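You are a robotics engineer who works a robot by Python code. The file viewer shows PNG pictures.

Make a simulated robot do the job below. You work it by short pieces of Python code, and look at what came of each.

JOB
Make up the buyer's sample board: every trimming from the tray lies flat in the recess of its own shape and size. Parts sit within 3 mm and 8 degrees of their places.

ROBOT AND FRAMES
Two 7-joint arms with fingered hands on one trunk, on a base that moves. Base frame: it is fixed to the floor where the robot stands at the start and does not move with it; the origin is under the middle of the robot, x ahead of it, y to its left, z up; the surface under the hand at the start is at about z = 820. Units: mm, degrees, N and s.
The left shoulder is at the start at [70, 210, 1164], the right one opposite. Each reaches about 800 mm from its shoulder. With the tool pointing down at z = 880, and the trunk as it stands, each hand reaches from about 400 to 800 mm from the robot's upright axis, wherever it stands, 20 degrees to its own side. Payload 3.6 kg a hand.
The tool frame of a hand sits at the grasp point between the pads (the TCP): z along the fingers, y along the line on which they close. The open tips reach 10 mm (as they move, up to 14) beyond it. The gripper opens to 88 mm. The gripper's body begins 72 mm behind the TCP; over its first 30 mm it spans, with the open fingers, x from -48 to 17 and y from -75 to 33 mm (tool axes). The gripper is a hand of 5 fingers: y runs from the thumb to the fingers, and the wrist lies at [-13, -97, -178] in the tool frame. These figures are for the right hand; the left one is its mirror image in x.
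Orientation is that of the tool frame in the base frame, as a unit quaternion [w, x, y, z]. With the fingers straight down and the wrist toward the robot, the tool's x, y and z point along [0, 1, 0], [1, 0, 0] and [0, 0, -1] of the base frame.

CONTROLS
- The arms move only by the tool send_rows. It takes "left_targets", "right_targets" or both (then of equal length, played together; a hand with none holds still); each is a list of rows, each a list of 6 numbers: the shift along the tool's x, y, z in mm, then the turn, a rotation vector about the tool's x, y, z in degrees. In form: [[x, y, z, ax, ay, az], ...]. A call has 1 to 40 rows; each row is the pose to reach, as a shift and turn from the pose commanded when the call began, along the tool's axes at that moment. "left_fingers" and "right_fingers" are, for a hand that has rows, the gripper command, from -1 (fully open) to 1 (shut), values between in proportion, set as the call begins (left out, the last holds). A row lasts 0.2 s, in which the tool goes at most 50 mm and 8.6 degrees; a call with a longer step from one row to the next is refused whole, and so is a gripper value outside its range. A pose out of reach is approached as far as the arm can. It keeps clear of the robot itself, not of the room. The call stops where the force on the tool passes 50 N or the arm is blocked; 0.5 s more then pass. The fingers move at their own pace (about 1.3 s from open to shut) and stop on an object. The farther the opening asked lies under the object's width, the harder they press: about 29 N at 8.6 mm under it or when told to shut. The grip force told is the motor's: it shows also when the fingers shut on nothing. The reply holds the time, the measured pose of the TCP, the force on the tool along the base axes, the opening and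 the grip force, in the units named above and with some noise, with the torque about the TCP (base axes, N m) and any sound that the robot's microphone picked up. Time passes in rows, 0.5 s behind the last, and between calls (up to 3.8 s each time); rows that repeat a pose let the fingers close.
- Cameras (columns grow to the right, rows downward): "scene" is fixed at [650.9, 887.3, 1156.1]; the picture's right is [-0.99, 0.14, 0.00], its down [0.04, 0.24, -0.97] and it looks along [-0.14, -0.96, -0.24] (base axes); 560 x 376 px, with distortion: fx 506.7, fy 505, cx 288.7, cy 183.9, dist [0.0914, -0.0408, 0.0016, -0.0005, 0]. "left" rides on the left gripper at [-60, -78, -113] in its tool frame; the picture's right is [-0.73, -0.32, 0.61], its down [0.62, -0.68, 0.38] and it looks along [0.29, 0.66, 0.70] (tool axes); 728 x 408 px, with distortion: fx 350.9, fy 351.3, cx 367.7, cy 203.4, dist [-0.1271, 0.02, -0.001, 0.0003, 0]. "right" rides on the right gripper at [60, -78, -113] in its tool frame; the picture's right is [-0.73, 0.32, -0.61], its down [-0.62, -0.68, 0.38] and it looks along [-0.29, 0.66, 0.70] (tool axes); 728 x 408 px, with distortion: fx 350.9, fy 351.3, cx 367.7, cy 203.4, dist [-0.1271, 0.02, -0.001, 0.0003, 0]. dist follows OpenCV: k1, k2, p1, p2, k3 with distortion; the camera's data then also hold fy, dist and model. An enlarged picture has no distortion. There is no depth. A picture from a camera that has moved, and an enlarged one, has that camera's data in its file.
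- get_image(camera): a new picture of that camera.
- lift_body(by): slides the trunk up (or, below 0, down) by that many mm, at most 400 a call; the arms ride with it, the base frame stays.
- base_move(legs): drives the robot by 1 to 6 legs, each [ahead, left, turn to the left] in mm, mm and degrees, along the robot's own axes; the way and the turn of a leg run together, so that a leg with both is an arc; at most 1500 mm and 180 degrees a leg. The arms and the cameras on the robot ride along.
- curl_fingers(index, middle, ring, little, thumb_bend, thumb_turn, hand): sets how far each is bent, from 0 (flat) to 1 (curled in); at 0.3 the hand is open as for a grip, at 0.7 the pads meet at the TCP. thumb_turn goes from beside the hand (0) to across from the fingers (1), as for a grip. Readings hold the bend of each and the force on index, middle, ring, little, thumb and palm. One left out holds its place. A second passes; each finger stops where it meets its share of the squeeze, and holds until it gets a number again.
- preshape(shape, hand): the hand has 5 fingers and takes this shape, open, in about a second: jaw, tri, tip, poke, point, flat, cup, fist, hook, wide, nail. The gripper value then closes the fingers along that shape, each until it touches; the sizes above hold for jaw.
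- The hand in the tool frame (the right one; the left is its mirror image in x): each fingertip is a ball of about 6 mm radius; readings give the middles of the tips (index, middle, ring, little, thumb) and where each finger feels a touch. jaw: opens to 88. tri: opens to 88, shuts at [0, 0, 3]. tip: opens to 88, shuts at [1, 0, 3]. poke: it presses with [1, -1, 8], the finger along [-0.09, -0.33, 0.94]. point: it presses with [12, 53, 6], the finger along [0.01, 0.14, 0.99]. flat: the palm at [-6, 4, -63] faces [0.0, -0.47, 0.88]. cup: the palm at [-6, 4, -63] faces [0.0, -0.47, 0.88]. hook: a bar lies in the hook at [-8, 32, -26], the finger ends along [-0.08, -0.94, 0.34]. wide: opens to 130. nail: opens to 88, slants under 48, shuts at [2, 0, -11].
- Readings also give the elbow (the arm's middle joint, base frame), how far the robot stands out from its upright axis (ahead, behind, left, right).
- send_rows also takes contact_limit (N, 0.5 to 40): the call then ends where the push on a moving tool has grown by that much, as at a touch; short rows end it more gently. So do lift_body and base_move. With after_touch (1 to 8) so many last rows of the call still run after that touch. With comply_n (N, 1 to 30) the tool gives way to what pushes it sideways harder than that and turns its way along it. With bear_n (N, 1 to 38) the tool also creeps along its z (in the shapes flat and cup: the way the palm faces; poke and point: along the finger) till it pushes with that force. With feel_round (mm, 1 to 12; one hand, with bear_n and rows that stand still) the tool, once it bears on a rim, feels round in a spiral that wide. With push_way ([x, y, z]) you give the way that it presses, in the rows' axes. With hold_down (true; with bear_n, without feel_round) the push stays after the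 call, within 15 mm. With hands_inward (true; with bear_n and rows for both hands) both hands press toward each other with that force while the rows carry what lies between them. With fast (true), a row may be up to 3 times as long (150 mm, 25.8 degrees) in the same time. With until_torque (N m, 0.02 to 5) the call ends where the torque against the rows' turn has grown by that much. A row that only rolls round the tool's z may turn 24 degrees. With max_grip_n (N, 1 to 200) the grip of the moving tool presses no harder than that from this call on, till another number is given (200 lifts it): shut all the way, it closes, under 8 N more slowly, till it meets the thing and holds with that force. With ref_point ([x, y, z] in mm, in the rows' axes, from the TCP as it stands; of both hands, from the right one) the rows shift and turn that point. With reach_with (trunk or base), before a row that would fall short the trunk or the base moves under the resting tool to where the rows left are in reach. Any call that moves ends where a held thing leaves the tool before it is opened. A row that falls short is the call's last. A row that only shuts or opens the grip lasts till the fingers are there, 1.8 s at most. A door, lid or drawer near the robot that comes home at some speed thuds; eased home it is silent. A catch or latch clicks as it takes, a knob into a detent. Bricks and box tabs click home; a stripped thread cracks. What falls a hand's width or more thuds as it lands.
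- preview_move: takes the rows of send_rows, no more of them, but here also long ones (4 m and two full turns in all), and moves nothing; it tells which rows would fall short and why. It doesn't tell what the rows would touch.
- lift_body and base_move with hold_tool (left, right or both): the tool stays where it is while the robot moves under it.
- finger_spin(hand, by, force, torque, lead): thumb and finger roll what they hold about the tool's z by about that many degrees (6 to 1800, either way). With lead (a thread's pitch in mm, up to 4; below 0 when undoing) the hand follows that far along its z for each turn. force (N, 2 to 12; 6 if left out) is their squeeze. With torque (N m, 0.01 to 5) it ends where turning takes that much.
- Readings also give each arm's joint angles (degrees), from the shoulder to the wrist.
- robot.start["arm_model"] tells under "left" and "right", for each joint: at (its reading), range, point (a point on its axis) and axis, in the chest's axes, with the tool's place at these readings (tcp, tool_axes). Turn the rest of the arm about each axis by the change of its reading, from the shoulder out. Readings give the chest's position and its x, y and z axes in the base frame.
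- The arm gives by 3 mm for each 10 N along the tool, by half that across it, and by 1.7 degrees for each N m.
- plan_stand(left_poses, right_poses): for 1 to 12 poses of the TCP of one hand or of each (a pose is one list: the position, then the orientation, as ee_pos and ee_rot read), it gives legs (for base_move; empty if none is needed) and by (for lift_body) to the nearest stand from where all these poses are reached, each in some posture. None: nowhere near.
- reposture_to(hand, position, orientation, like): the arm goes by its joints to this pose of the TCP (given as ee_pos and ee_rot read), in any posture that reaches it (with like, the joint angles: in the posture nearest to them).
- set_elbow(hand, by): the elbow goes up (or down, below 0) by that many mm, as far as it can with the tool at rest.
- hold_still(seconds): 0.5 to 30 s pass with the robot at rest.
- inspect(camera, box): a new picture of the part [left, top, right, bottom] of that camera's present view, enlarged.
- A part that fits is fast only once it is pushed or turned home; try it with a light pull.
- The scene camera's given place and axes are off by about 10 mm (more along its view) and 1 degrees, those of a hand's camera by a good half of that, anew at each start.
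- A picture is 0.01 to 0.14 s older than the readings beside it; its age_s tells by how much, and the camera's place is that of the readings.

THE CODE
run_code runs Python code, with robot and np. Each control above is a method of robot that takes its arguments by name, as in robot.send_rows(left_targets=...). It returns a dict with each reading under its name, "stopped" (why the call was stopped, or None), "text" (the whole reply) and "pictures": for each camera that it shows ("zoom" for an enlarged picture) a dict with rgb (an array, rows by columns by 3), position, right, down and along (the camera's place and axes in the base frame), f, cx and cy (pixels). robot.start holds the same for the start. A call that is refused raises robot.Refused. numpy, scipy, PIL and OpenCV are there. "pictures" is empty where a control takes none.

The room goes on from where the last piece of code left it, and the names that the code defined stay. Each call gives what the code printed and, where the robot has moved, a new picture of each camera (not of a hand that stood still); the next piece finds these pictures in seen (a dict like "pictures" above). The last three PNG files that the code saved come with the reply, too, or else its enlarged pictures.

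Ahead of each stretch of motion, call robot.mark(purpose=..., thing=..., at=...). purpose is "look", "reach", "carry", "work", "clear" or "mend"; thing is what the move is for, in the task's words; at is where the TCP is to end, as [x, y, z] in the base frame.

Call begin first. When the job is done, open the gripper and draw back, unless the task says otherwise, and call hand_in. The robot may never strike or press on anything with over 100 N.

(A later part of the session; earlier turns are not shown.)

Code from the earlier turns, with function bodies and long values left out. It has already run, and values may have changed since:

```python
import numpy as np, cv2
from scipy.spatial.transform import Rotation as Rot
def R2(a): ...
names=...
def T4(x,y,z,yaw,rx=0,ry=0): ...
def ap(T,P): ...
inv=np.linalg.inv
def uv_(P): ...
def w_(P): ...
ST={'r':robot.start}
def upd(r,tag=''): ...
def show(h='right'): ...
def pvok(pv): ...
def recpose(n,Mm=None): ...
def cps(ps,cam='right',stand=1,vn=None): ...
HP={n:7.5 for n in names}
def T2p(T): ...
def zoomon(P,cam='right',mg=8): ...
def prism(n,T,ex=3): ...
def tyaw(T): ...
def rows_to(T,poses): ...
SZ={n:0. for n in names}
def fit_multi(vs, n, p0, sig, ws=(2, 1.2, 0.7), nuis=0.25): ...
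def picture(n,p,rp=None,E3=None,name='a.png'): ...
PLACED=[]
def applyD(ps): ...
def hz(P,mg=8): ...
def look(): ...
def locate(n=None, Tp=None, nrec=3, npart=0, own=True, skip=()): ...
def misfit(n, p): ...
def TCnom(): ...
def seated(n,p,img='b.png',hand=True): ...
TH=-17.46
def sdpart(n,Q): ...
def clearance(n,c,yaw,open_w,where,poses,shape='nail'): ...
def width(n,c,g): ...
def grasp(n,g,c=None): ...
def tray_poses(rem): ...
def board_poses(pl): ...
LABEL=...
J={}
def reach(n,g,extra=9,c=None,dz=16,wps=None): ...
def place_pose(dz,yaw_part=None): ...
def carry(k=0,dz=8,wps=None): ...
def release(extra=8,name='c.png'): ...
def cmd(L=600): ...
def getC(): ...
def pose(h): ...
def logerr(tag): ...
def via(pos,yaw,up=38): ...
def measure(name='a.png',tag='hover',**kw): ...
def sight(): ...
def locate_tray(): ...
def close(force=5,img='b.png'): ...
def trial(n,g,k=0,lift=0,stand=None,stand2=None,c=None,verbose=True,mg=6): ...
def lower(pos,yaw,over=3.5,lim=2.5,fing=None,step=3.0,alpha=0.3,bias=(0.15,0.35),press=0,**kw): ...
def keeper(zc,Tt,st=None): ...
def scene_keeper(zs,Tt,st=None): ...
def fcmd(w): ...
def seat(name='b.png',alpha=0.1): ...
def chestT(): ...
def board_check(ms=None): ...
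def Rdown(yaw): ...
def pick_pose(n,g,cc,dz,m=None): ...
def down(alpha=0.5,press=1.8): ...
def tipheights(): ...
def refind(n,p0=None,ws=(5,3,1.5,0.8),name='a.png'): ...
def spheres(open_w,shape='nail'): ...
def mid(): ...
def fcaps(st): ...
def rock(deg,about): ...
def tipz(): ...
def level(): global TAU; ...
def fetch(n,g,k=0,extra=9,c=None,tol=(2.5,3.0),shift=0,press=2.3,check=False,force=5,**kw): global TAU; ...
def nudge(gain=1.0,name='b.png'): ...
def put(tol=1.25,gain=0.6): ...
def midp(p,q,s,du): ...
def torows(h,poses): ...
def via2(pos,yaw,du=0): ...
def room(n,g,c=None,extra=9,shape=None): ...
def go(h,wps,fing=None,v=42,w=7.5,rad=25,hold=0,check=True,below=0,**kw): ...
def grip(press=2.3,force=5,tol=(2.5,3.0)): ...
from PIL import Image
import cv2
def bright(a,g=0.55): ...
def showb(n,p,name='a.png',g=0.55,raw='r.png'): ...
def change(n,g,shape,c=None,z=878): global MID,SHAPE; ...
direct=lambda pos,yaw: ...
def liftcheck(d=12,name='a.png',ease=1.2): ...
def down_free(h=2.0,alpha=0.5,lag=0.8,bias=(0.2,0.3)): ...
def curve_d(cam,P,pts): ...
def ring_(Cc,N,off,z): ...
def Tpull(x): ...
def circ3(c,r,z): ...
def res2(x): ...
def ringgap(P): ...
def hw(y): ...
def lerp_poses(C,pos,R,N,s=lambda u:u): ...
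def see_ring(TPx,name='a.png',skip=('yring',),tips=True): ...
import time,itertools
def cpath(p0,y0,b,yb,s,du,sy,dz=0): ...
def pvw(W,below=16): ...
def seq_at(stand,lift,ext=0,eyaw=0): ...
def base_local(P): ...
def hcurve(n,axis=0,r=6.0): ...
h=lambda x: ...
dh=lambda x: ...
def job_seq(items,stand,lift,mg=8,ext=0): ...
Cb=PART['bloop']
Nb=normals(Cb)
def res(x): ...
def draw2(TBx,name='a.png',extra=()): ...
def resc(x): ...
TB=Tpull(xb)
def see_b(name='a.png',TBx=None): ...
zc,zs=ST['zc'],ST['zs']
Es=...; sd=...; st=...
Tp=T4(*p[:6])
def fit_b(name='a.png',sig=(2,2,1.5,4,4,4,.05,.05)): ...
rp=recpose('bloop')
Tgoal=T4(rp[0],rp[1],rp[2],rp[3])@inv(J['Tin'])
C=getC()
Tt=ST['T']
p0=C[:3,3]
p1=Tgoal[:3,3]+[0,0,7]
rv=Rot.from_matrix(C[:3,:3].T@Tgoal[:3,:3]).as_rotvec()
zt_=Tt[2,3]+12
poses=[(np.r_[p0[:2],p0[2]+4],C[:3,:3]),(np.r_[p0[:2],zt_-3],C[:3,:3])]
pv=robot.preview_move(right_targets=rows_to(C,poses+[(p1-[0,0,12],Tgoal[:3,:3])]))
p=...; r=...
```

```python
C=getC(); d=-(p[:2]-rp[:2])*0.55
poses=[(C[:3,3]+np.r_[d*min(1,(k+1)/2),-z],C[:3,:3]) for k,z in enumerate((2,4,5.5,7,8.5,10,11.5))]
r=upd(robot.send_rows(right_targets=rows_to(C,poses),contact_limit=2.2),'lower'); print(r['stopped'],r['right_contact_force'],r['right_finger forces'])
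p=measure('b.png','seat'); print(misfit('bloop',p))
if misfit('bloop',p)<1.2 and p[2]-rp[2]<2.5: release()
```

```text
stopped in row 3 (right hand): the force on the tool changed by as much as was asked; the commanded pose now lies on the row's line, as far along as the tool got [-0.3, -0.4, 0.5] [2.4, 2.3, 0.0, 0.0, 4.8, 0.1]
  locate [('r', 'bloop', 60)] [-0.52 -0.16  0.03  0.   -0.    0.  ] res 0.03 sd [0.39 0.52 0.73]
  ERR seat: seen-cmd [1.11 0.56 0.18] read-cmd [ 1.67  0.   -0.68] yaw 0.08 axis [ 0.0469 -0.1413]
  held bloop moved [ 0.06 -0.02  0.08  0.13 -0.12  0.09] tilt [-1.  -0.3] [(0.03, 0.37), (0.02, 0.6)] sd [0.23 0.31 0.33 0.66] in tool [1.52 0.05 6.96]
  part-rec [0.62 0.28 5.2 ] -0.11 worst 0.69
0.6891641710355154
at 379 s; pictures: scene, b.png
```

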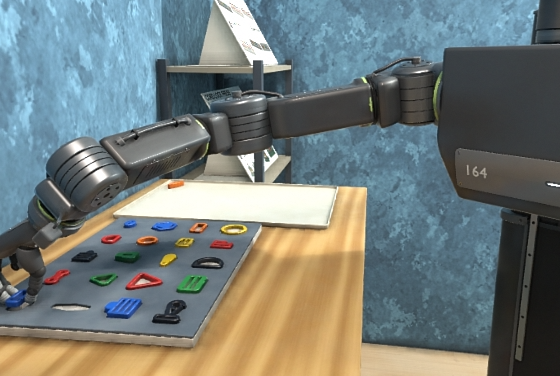

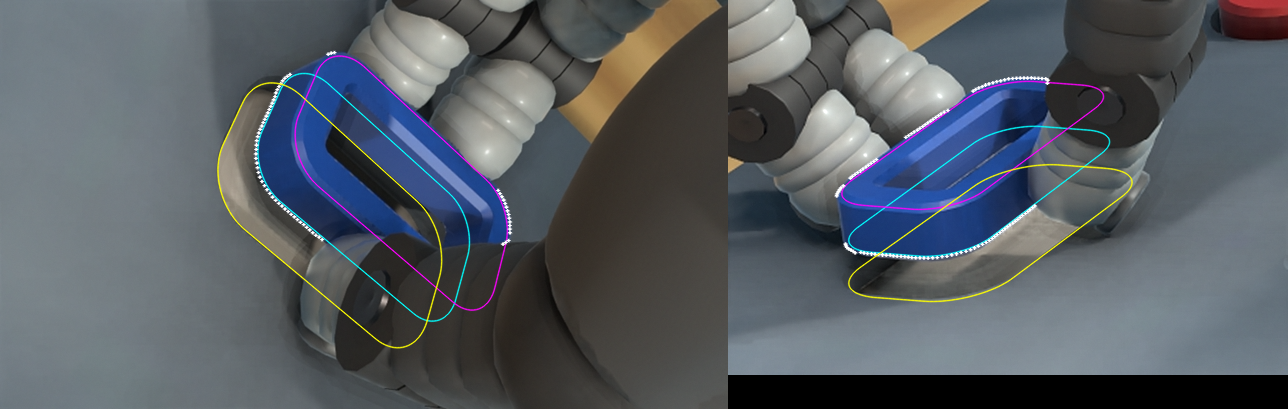

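```python
release(); print(PLACED[-2:]); show()
```

```text
open t=380.7 w 27.2 F [0.8, 0.1, 2.3] []
  locate [('r', 'bloop', 2)] [ 0.12  0.06  0.04  0.   -0.   -0.  ] res 0.011 sd [0.56 0.89 0.97]
  SEATED? bloop part-rec [ 0.27 -0.69 -3.74] -0.62 tilt [-0.6  0.5] [(0.03, 0.46), (0.02, 0.44)] sd [0.25 0.39 0.38 0.72 0.62 1.49]
  -> seated 19
['redD', 'bloop']
t=380.7 right pos [899.3 197.9 850.5] yaw -17.36 z-axis [ 0.0487 -0.14  ] F [0.8, 0.1, 2.3] w 27.2 gf 0.1 q [78.8, 37.0, -83.5, 57.2, 40.0, -78.1, 74.4] stop None
at 381 s; pictures: scene, right, c.png
```

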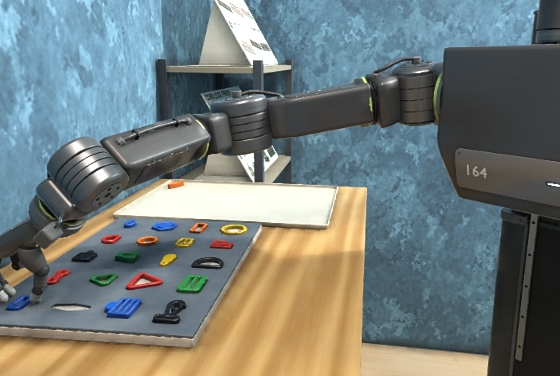

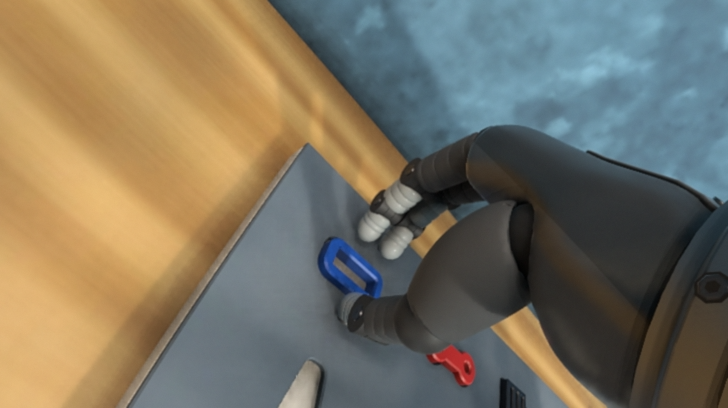

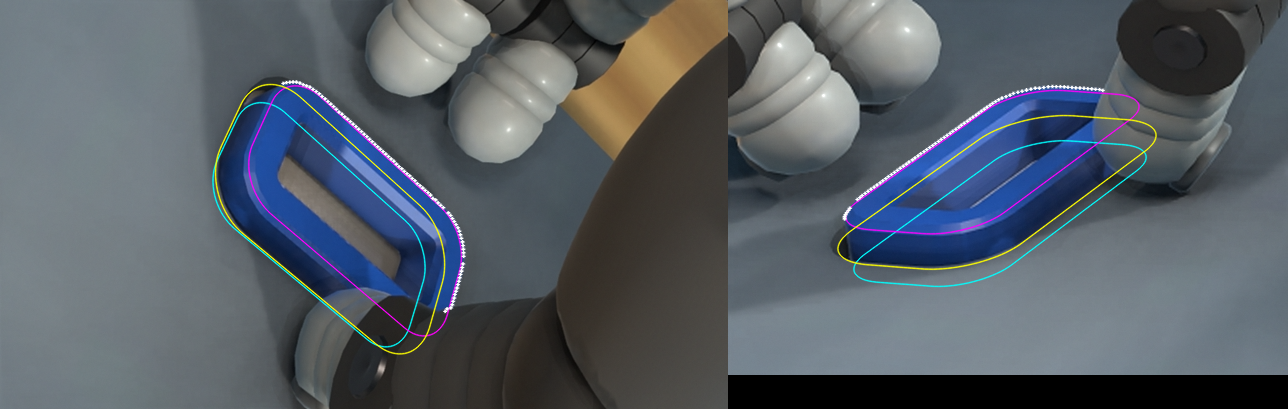

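```python
TAU=0.0
ok=trial('toggle',270,180,mg=8); print(room('toggle',270,extra=9))
if ok:
    def wp(pos,yaw):
        W=via2(pos,yaw,-25); C=getC(); return [(np.r_[C[:2,3],C[2,3]+18],tyaw(C))]+W
    reach('toggle',270,9,None,wps=wp); print(J['seen'],J['cc'],J['w'],J['open']); trial('toggle',270,180,mg=8)
```

```text
toggle 270 180 pick -30 place 90 lift 0   True 
((np.float64(6.3189718585281245), 'rim'), (np.float64(32.02363175273514), 'gtri'))
room (np.float64(6.3189718585281245), 'rim') (np.float64(32.02363175273514), 'gtri')
t=385.8 right pos [ 736.4 -458.9  850.7] yaw -47.78 z-axis [-0.0003 -0.0006] F [-0.4, 0.5, -0.3] w 25.8 gf 0.1 q [100.0, 105.9, -109.6, 51.5, 73.4, -48.2, 35.2] stop None
  locate [('p', 'toggle', 155)] [0.   2.17 0.28 0.01 0.01 0.01] res 0.079 sd [0.22 0.45 0.66]
  ERR over part: seen-cmd [0.87 1.12 0.91] read-cmd [ 1.38 -0.53  0.58] yaw 0.22 axis [-0.0009  0.0006]
  part seen [ 0.07 -0.11  0.   -0.01] 0.06 0.69
  to go [ -0.93  -0.97 -17.42] -0.24
(array([ 736.3636912 , -458.71302803,  824.        ,   42.20370796,    0.        ,    0.        ,    0.13553802]), np.float64(0.06353941528974365), np.float64(0.6923076923076923)) [0. 0.] 15.999999999998408 24.99999999999841
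toggle 270 180 pick -30 place 90 lift 0   True
at 386 s; pictures: scene, right, s.png
```

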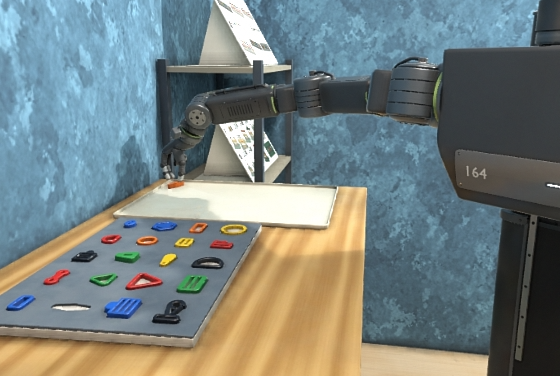

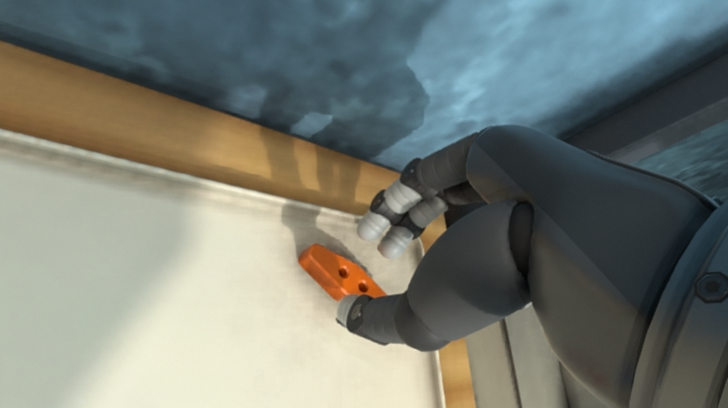

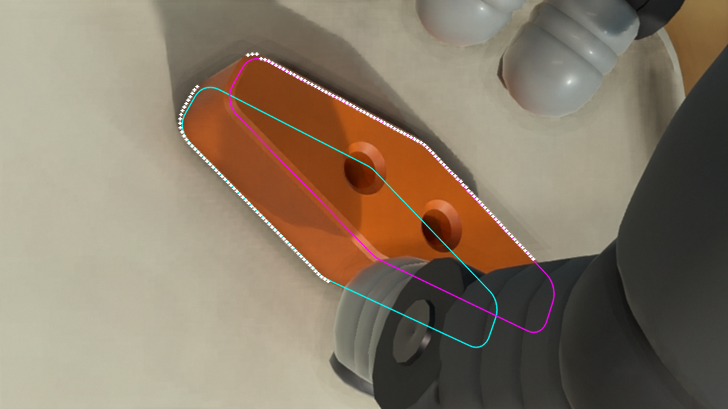

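```python
g=down_free(1.0); d=g-mid()
if abs(d[0])<2.5 and abs(d[1])<3 and g[2]<13:
    p=close(5); print(tipheights())
```

```text
lower 387.8 stopped in row 5 (right hand): the force on the tool changed by as much as was asked; the commanded pose now lies on the row's line, as far along as the tool got [0.2, 1.0, 0.6] [0.0, 0.0, 0.0, 0.0, 0.6, 0.0] 25.8
  locate [('p', 'toggle', 139)] [-0.03  1.83  0.6   0.    0.01  0.01] res 0.099 sd [0.22 0.43 0.59]
  ERR down: seen-cmd [-0.13  1.22  1.99] read-cmd [-0.56 -0.72  0.93] yaw -0.09 axis [-0.      0.0003]
  grasp point in tool [ 0.03  0.77 11.85] tips mid [ 0.1 -0.5  2.8] tip heights [8.8 9. ]
  close t=390.1 w 9.5 gf 4.6 ff [5.0, 3.1, 0.0, 0.1, 8.4, 0.1] tips [[7.4, 10.9, 4.3], [0.2, -11.5, 3.1]] touch [[5.3, 9.7, 6.3], [-7.0, 8.0, 2.8], None, None, [0.4, -9.4, 5.3]]
  held toggle moved [0.67 0.05 0.02 1.7  1.65 0.16] tilt [1.7 0.2] [(0.03, 0.31), (0.09, 0.47)] sd [0.19 0.22 0.26 0.55] in tool [-0.69  1.26 11.71]
[[7.7, -9.7, 7.7], [1.3, 13.0, 8.2]]
at 390 s; pictures: scene, right, b.png
```

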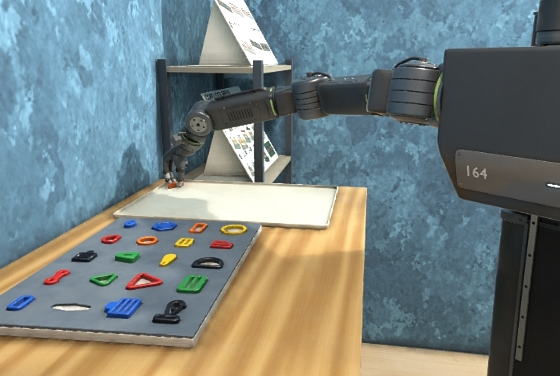

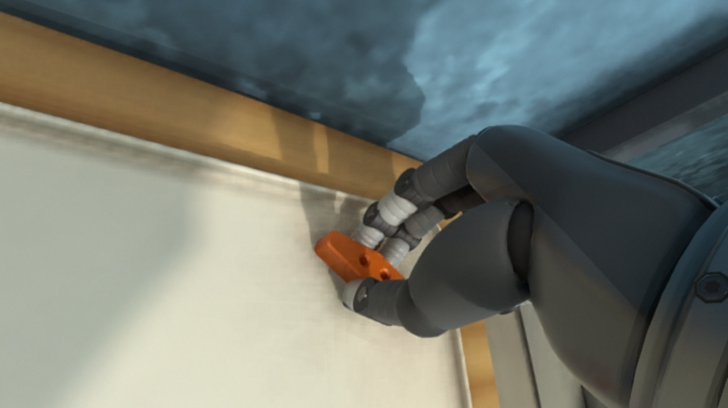

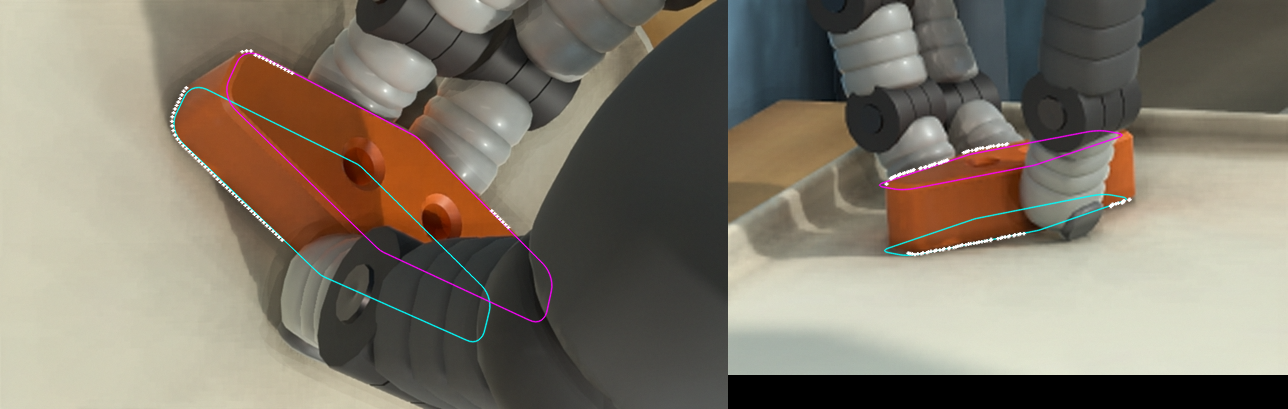

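```python
carry(180,wps=lambda p,y:via2(p,y,-10)); print('  tips',tipheights(),ST['r'].get('right_touch'),ST['r']['right_finger forces'])
```

```text
t=395.4 right pos [834.3 217.9 858.2] yaw 70.56 z-axis [0. 0.] F [-0.4, -1.1, 0.0] w 8.3 gf 5.3 q [86.5, 53.4, -95.5, 65.2, 112.2, -49.2, -35.2] stop None
  locate [('p', 'block', 201), ('p', 'rtri', 196), ('r', 'toggle', 64)] [-1.33 -1.3  -0.45  0.04 -0.05 -0.03] res 0.071 sd [0.07 0.1  0.15]
  ERR hover: seen-cmd [0.68 0.17 0.42] read-cmd [ 0.8  -0.1   0.26] yaw -0.17 axis [-0.0005  0.0015]
  held toggle moved [-0.65 -0.51  0.77  1.37 -2.47 -0.88] tilt [-0.8 -0.7] [(0.03, 0.33), (0.1, 0.37)] sd [0.18 0.18 0.23 0.44] in tool [-0.25  0.56 10.95]
  part-rec [-0.32 -0.43  9.42] 1.21 worst 0.97
  tips [[7.1, -10.8, 6.4], [1.0, 12.5, 8.2]] [[7.6, 6.5, 3.5], [-5.9, 8.2, 4.6], None, None, [-1.0, -8.1, 3.0]] [2.9, 2.6, 0.0, 0.0, 5.3, 0.0]
at 395 s; pictures: scene, right, a.png
```

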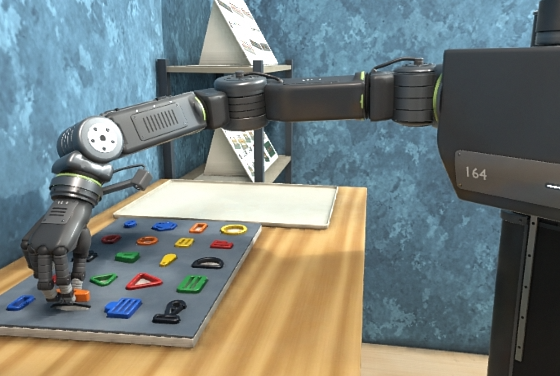

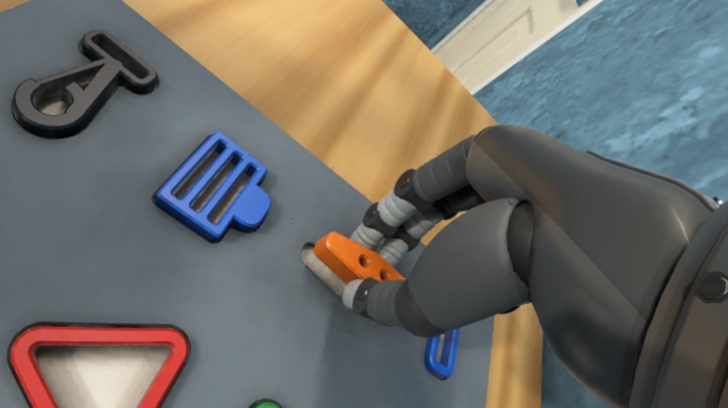

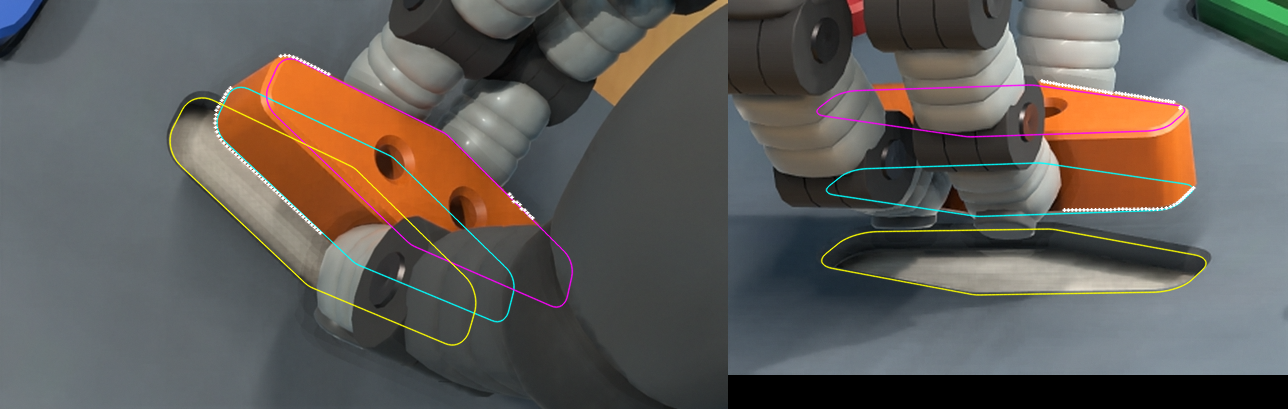

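```python
put(tol=1.15); print(len(PLACED))
```

```text
lower t=397.4 stop=stopped in row 8 (/8 asked [ 0.77  0.06 -8.99] F [-0.5, 0.4, 0.9] ff [2.9, 2.9, 0.0, 0.0, 5.5, 0.0] w 8.1 tips [[7.4, 10.9, 4.3], [-0.1, -12.1, 2.9]]
  locate [('p', 'block', 200), ('p', 'rtri', 182), ('r', 'toggle', 15)] [-1.53 -1.18  0.29  0.06  0.   -0.17] res 0.082 sd [0.07 0.11 0.17]
  ERR seat: seen-cmd [ 0.12 -1.05  0.  ] read-cmd [-0.33  0.48  0.92] yaw 0.07 axis [-0.0003  0.0014]
  held toggle moved [ 0.05 -0.17  0.06  0.35  0.41  0.25] tilt [-0.3 -0.5] [(0.02, 0.32), (0.11, 0.3)] sd [0.17 0.17 0.23 0.44] in tool [-0.35  0.42 10.88]
  part-rec [ 0.31 -1.51 -0.1 ] 0.61 worst 1.47
  nudge [-0.18  0.91] -0.61 None [0.1, 0.5, 2.7]
  locate [('p', 'block', 200), ('p', 'rtri', 174), ('r', 'toggle', 10)] [-0.65 -1.54 -1.06  0.05 -0.02 -0.11] res 0.081 sd [0.07 0.12 0.18]
  ERR nudge: seen-cmd [-0.03 -0.54  1.96] read-cmd [-0.49 -0.19  0.64] yaw 0.16 axis [-0.0027 -0.0003]
  held toggle moved [-0.04  0.11  0.08 -0.02 -1.02  0.01] tilt [-1.2 -0.6] [(0.03, 0.32), (0.09, 0.4)] sd [0.18 0.17 0.23 0.42] in tool [-0.27  0.5  10.8 ]
  part-rec [-0.36 -0.04 -0.09] 0.06 worst 0.36
  open t=400.0 w 30.4 F [0.5, 0.1, 0.6] []
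  locate [('p', 'block', 200), ('p', 'rtri', 180), ('r', 'toggle', 11)] [-0.6  -1.18  1.01  0.07  0.01 -0.13] res 0.081 sd [0.07 0.12 0.18]
  SEATED? toggle part-rec [-0.71 -0.44 -3.86] -0.13 tilt [-0.1  0.1] [(0.02, 0.4), (0.03, 0.31)] sd [0.23 0.22 0.17 0.4  2.27 0.38]
  -> seated 20
20
at 400 s; pictures: scene, right, b.png, c.png
```

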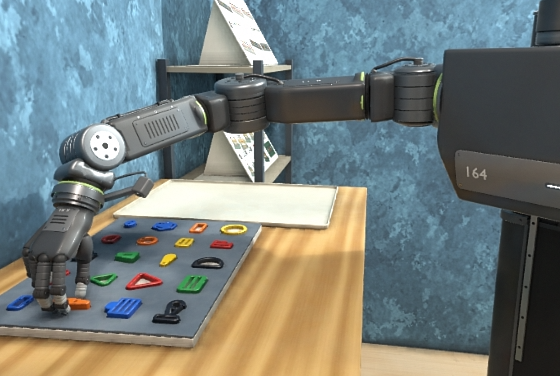

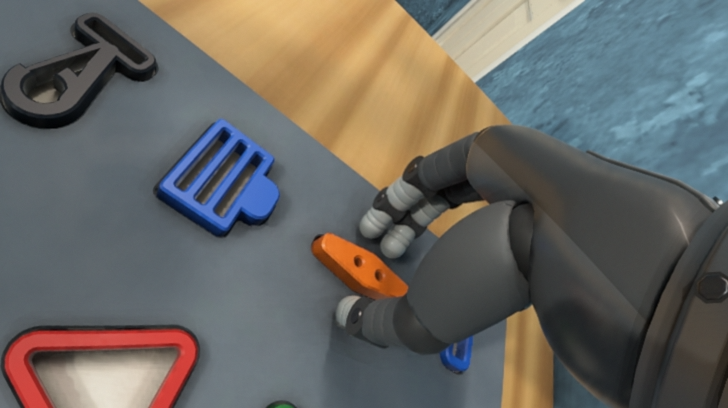

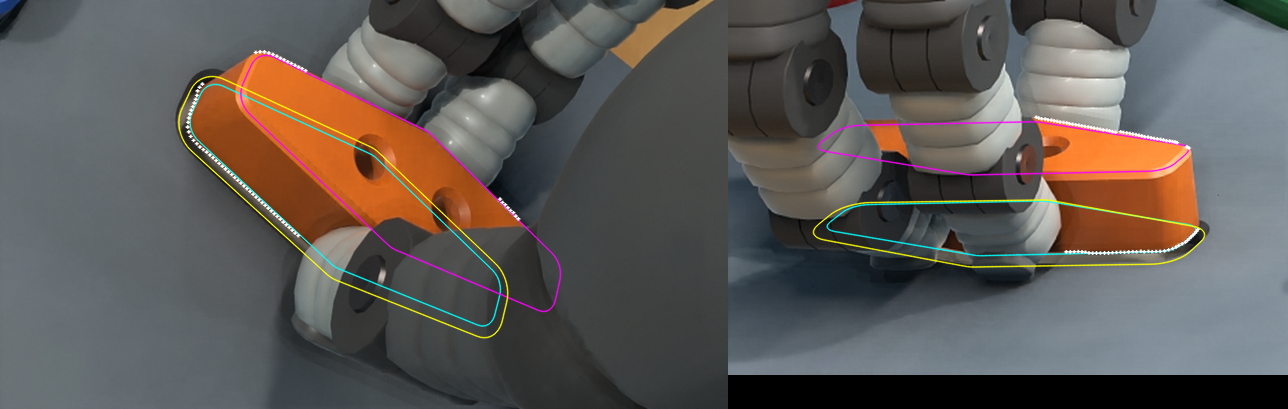

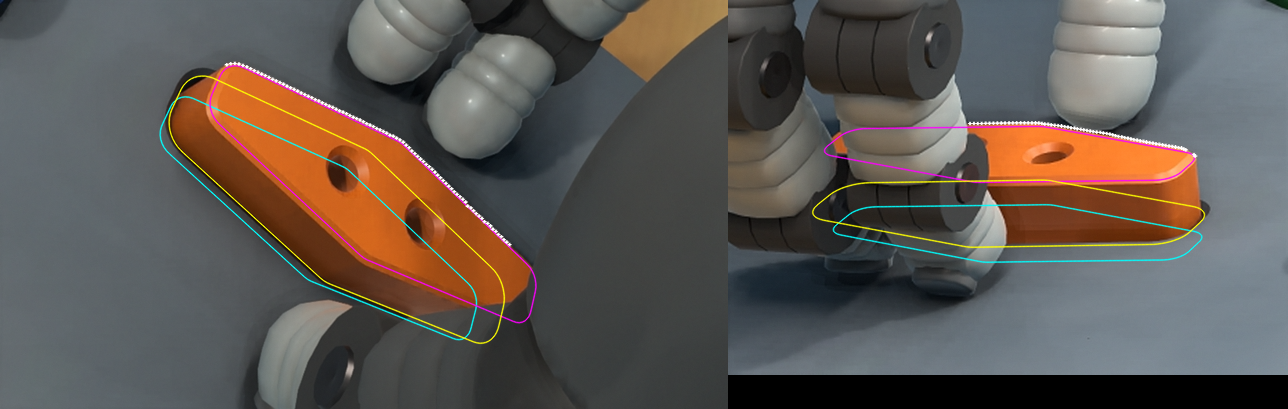

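```python
Tc=np.eye(4); Tc[:3,:3]=np.array([[-0.73,0.32,-0.61],[-0.62,-0.68,0.38],[-0.29,0.66,0.70]]).T; Tc[:3,3]=[60,-78,-113]
Pall=np.array([recpose(n)[:3]+np.r_[R2(TH)@[sx*24,sy*24],0] for n in names for sx in (-1,1) for sy in (-1,1)])
def vis(u,v,z,yaw):
    T=np.eye(4); T[:3,:3]=Rdown(yaw+TH); T[:3,3]=np.r_[w_(np.array([u,v],float))[:2],z]; Q=ap(inv(T@Tc),Pall); x=Q[:,0]/Q[:,2]; y=Q[:,1]/Q[:,2]; r2=x*x+y*y; k=1-0.1271*r2+0.02*r2*r2
    px=367.7+351*x*k; py=203.4+351*y*k
    ok=(Q[:,2]>0)&(r2<2.2)&(px>4)&(px<724)&(py>4)&(py<404)&((px<300)|(py<122)|((px<385)&(py<340)))
    return ok.mean(),Q[:,2].mean()
TAU=0.0; cand=[]
for u,v,z,yaw in itertools.product(range(440,741,30),range(-50,451,50),(950,980,1010,1040),range(-10,101,10)):
    f_,dd=vis(u,v,z,yaw)
    if f_>0.985: cand.append((round(dd),round(f_,2),u,v,z,yaw))
cand.sort(); print(len(cand),cand[:25])
```

```text
9 [(328, np.float64(0.99), 680, 150, 1040, 40), (348, np.float64(0.99), 650, 150, 1040, 40), (352, np.float64(0.99), 620, 150, 1040, 30), (357, np.float64(0.99), 710, 150, 1040, 70), (369, np.float64(0.99), 620, 150, 1040, 40), (374, np.float64(0.99), 590, 150, 1040, 30), (383, np.float64(0.99), 710, 100, 1040, 70), (398, np.float64(0.99), 650, 100, 1040, 60), (398, np.float64(0.99), 680, 100, 1040, 70)]
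at 400 s; pictures: none, as the robot has not moved
```

```python
C=getC(); y0=tyaw(C); endp=np.r_[w_(np.array([605.,150]))[:2],1040]; ye=30+TH
W=[(np.r_[C[:2,3],905],y0),(endp,ye)]
print(pvw(W,0))
robot.mark(purpose='clear',thing='the finished sample board',at=[float(x) for x in endp.round(0)])
r=go('right',W,fing=-1.0,rad=30,hold=1)
```

```text
(True, '', 12)
t=403.7 right pos [ 622.2  -38.8 1039.8] yaw 12.51 z-axis [0. 0.] F [1.0, -0.5, 0.4] w 88.2 gf 0.0 q [87.6, 115.9, -59.7, 134.0, 87.2, -80.6, 39.9] stop None
at 404 s; pictures: scene, right
```

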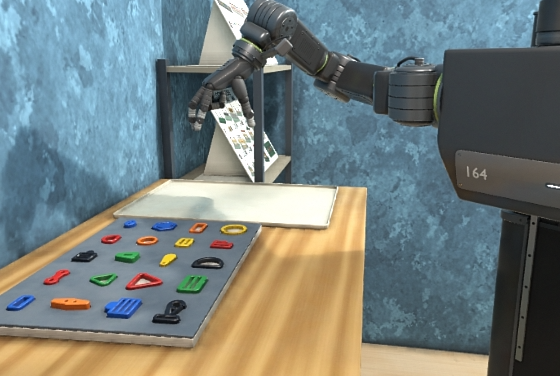

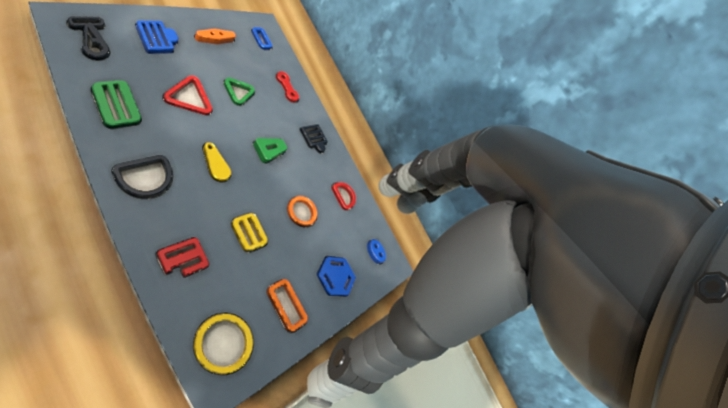

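```python
Tt=look(); Tt=locate(None,None,nrec=0,npart=8)
tiles_s=[];tiles_h=[];OUT={}
order=sorted(names,key=lambda n:(round(uv_(recpose(n)[:2])[1]/80),-uv_(recpose(n)[:2])[0]))
for n in order:
    rp=recpose(n)
    try: q=seated(n,np.r_[rp[:2],rp[2]-3,rp[3],0,0],img=None); OUT[n]=q
    except Exception as e: print(n,'fit failed',e)
    tiles_s.append(cv2.resize(bright(ST['zs'][0]['rgb'],0.8),(350,235),interpolation=cv2.INTER_AREA)); tiles_h.append(cv2.resize(bright(ST['zc'][0]['rgb'],0.8),(364,204),interpolation=cv2.INTER_AREA))
sheet=lambda T:np.vstack([np.hstack(T[4*i:4*i+4]) for i in range(5)])
Image.fromarray(sheet(tiles_s)).save('a.png'); Image.fromarray(sheet(tiles_h)).save('b.png'); print(order)
```

```text
locate [('p', 'yring', 174), ('p', 'oloop', 152), ('p', 'ghook', 125), ('p', 'yglide', 111), ('p', 'hex', 139), ('p', 'oring', 111), ('p', 'pull', 97), ('p', 'blackD', 39)] [-1.   -0.93  0.39  0.05  0.01  0.13] res 0.09 sd [0.21 0.24 0.23]
  SEATED? oval part-rec [-0.25  0.74 -2.95] 0.41 tilt [0.2 1.1] [(0.03, 0.51), (0.03, 0.48)] sd [0.2  0.24 0.24 1.74 0.98 1.45]
  SEATED? hex part-rec [-0.42 -0.35 -3.2 ] 0.41 tilt [-0.3  0.6] [(0.07, 0.5), (0.03, 0.5)] sd [0.17 0.09 0.19 0.42 0.41 0.34]
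  SEATED? oloop part-rec [ 0.6  -0.48 -3.32] 0.37 tilt [0.1 0.2] [(0.02, 0.47), (0.01, 0.5)] sd [0.12 0.12 0.25 0.35 0.45 0.62]
  SEATED? yring part-rec [-0.31 -1.04 -3.19] 0.0 tilt [0.5 0.4] [(0.17, 0.42), (0.04, 0.5)] sd [0.08 0.08 0.2  0.   0.4  0.25]
  SEATED? redD part-rec [ 0.23 -0.46 -3.15] -1.67 tilt [0.1 0.3] [(0.03, 0.53), (0.02, 0.45)] sd [0.16 0.13 0.16 1.6  0.58 0.5 ]
  SEATED? oring part-rec [-0.44  0.33 -3.1 ] 0.0 tilt [0.5 0.3] [(0.03, 0.47), (0.02, 0.5)] sd [0.13 0.08 0.16 0.   0.56 0.44]
  SEATED? yglide part-rec [-0.05  0.4  -3.12] -0.5 tilt [-0.   0.1] [(0.03, 0.48), (0.02, 0.5)] sd [0.13 0.07 0.21 0.47 0.61 0.52]
  SEATED? ghook part-rec [ 0.3  -0.42 -3.33] -0.71 tilt [-0.2 -0.3] [(0.02, 0.5), (0.04, 0.5)] sd [0.09 0.06 0.18 0.24 0.58 0.3 ]
  SEATED? klock part-rec [-0.26  0.19 -3.21] 0.33 tilt [0.1 0.1] [(0.01, 0.53), (0.02, 0.51)] sd [0.15 0.06 0.14 0.34 0.36 0.39]
  SEATED? trap part-rec [-0.13 -0.12 -3.09] 0.49 tilt [0.6 0.1] [(0.01, 0.45), (0.03, 0.45)] sd [0.16 0.09 0.19 0.45 1.35 0.34]
  SEATED? pull part-rec [-0.2  -0.63 -2.9 ] 0.52 tilt [1.4 0.1] [(0.02, 0.46), (0.02, 0.56)] sd [0.14 0.13 0.21 0.44 0.69 1.01]
  SEATED? blackD part-rec [-0.21  0.31 -3.34] 0.35 tilt [0.1 0.2] [(0.05, 0.16), (0.02, 0.51)] sd [0.12 0.15 0.16 0.64 0.42 0.33]
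  SEATED? dumb part-rec [-0.33  1.09 -3.07] -0.19 tilt [0.1 0.5] [(0.02, 0.5), (0.02, 0.5)] sd [0.14 0.09 0.13 0.38 0.29 0.99]
  SEATED? gtri part-rec [-0.15  0.58 -3.2 ] 0.61 tilt [-0.4 -0.2] [(0.01, 0.41), (0.02, 0.4)] sd [0.18 0.14 0.16 1.03 1.31 0.42]
  SEATED? rtri part-rec [-0.21  0.23 -3.13] -0.01 tilt [-0.  0.] [(0.02, 0.62), (0.02, 0.62)] sd [0.1  0.08 0.13 0.14 0.22 0.27]
  SEATED? gglide part-rec [-0.21  0.11 -3.17] 0.04 tilt [ 0.6 -0.2] [(0.02, 0.5), (0.02, 0.5)] sd [0.11 0.16 0.16 0.26 0.45 0.33]
  SEATED? bloop part-rec [-0.65  0.93 -3.  ] 0.16 tilt [0.1 0.1] [(0.01, 0.5), (0.01, 0.5)] sd [0.15 0.14 0.12 0.62 0.54 0.99]
  SEATED? toggle part-rec [-0.33  0.53 -3.74] 0.34 tilt [ 0.2 -0. ] [(0.01, 0.5), (0.01, 0.5)] sd [0.15 0.15 0.12 0.2  1.27 0.18]
  SEATED? block part-rec [-0.18  0.25 -3.16] 0.09 tilt [-0. -0.] [(0.02, 0.46), (0.02, 0.46)] sd [0.12 0.14 0.12 0.37 0.56 0.22]
  SEATED? snap part-rec [-0.54  0.17 -3.24] -0.53 tilt [ 0.1 -0.2] [(0.03, 0.37), (0.05, 0.43)] sd [0.09 0.11 0.12 0.18 0.15 0.36]
['oval', 'hex', 'oloop', 'yring', 'redD', 'oring', 'yglide', 'ghook', 'klock', 'trap', 'pull', 'blackD', 'dumb', 'gtri', 'rtri', 'gglide', 'bloop', 'toggle', 'block', 'snap']
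at 404 s; pictures: a.png, b.png
```

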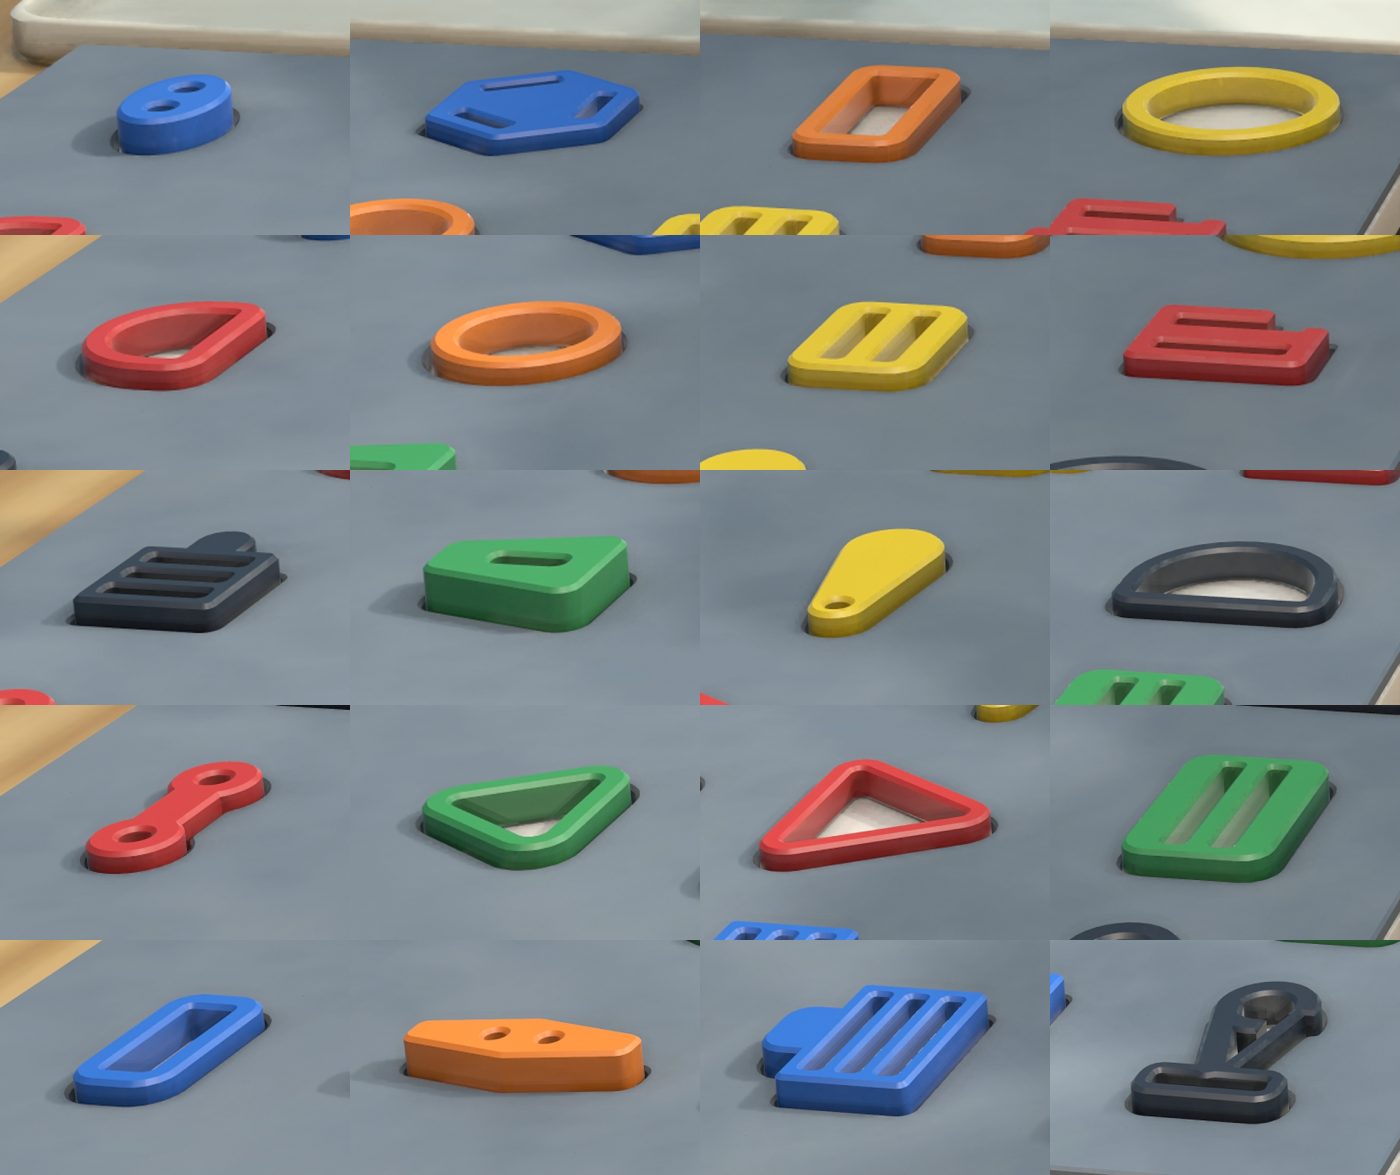

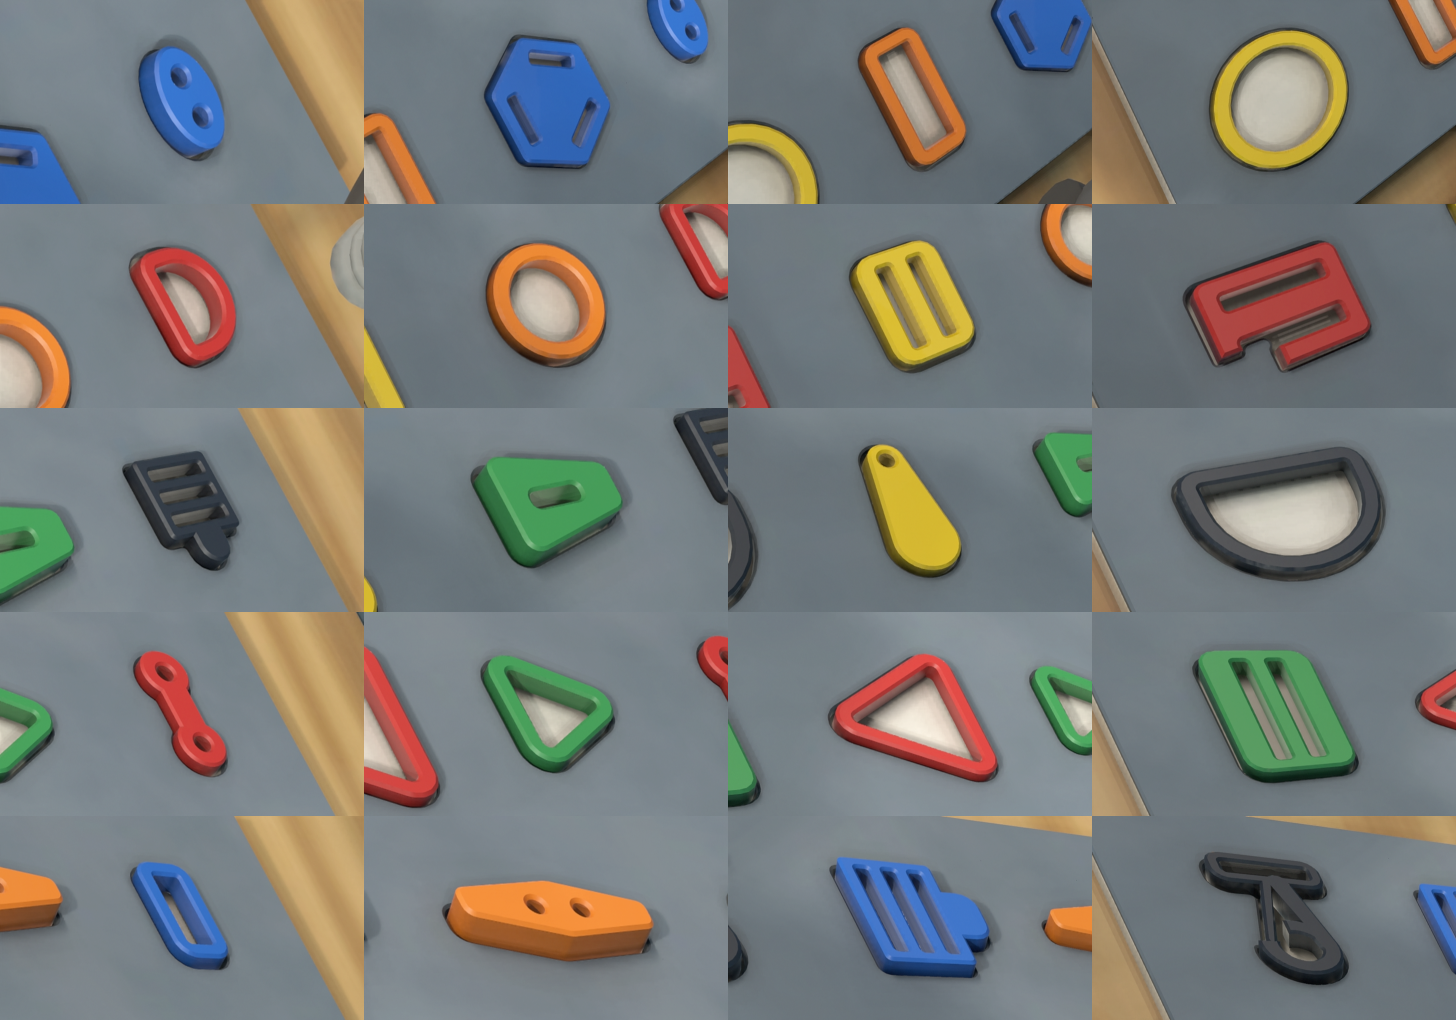

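```python
z=robot.inspect(camera='scene',box=[100,130,350,298])
print(max(np.hypot(*(OUT[n][:2]-recpose(n)[:2])) for n in OUT), max(np.hypot(*OUT[n][4:6]) for n in OUT), len(OUT))
```

```text
1.1390033966504758 1.4014674798870699 20
at 404 s; pictures: 2347_zoom.png
```

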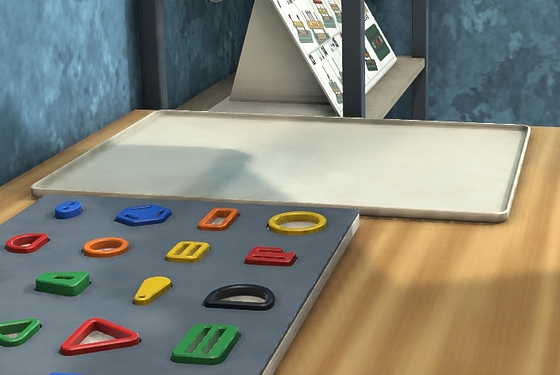

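Request:
hand_in()

```text
Handed in.
```

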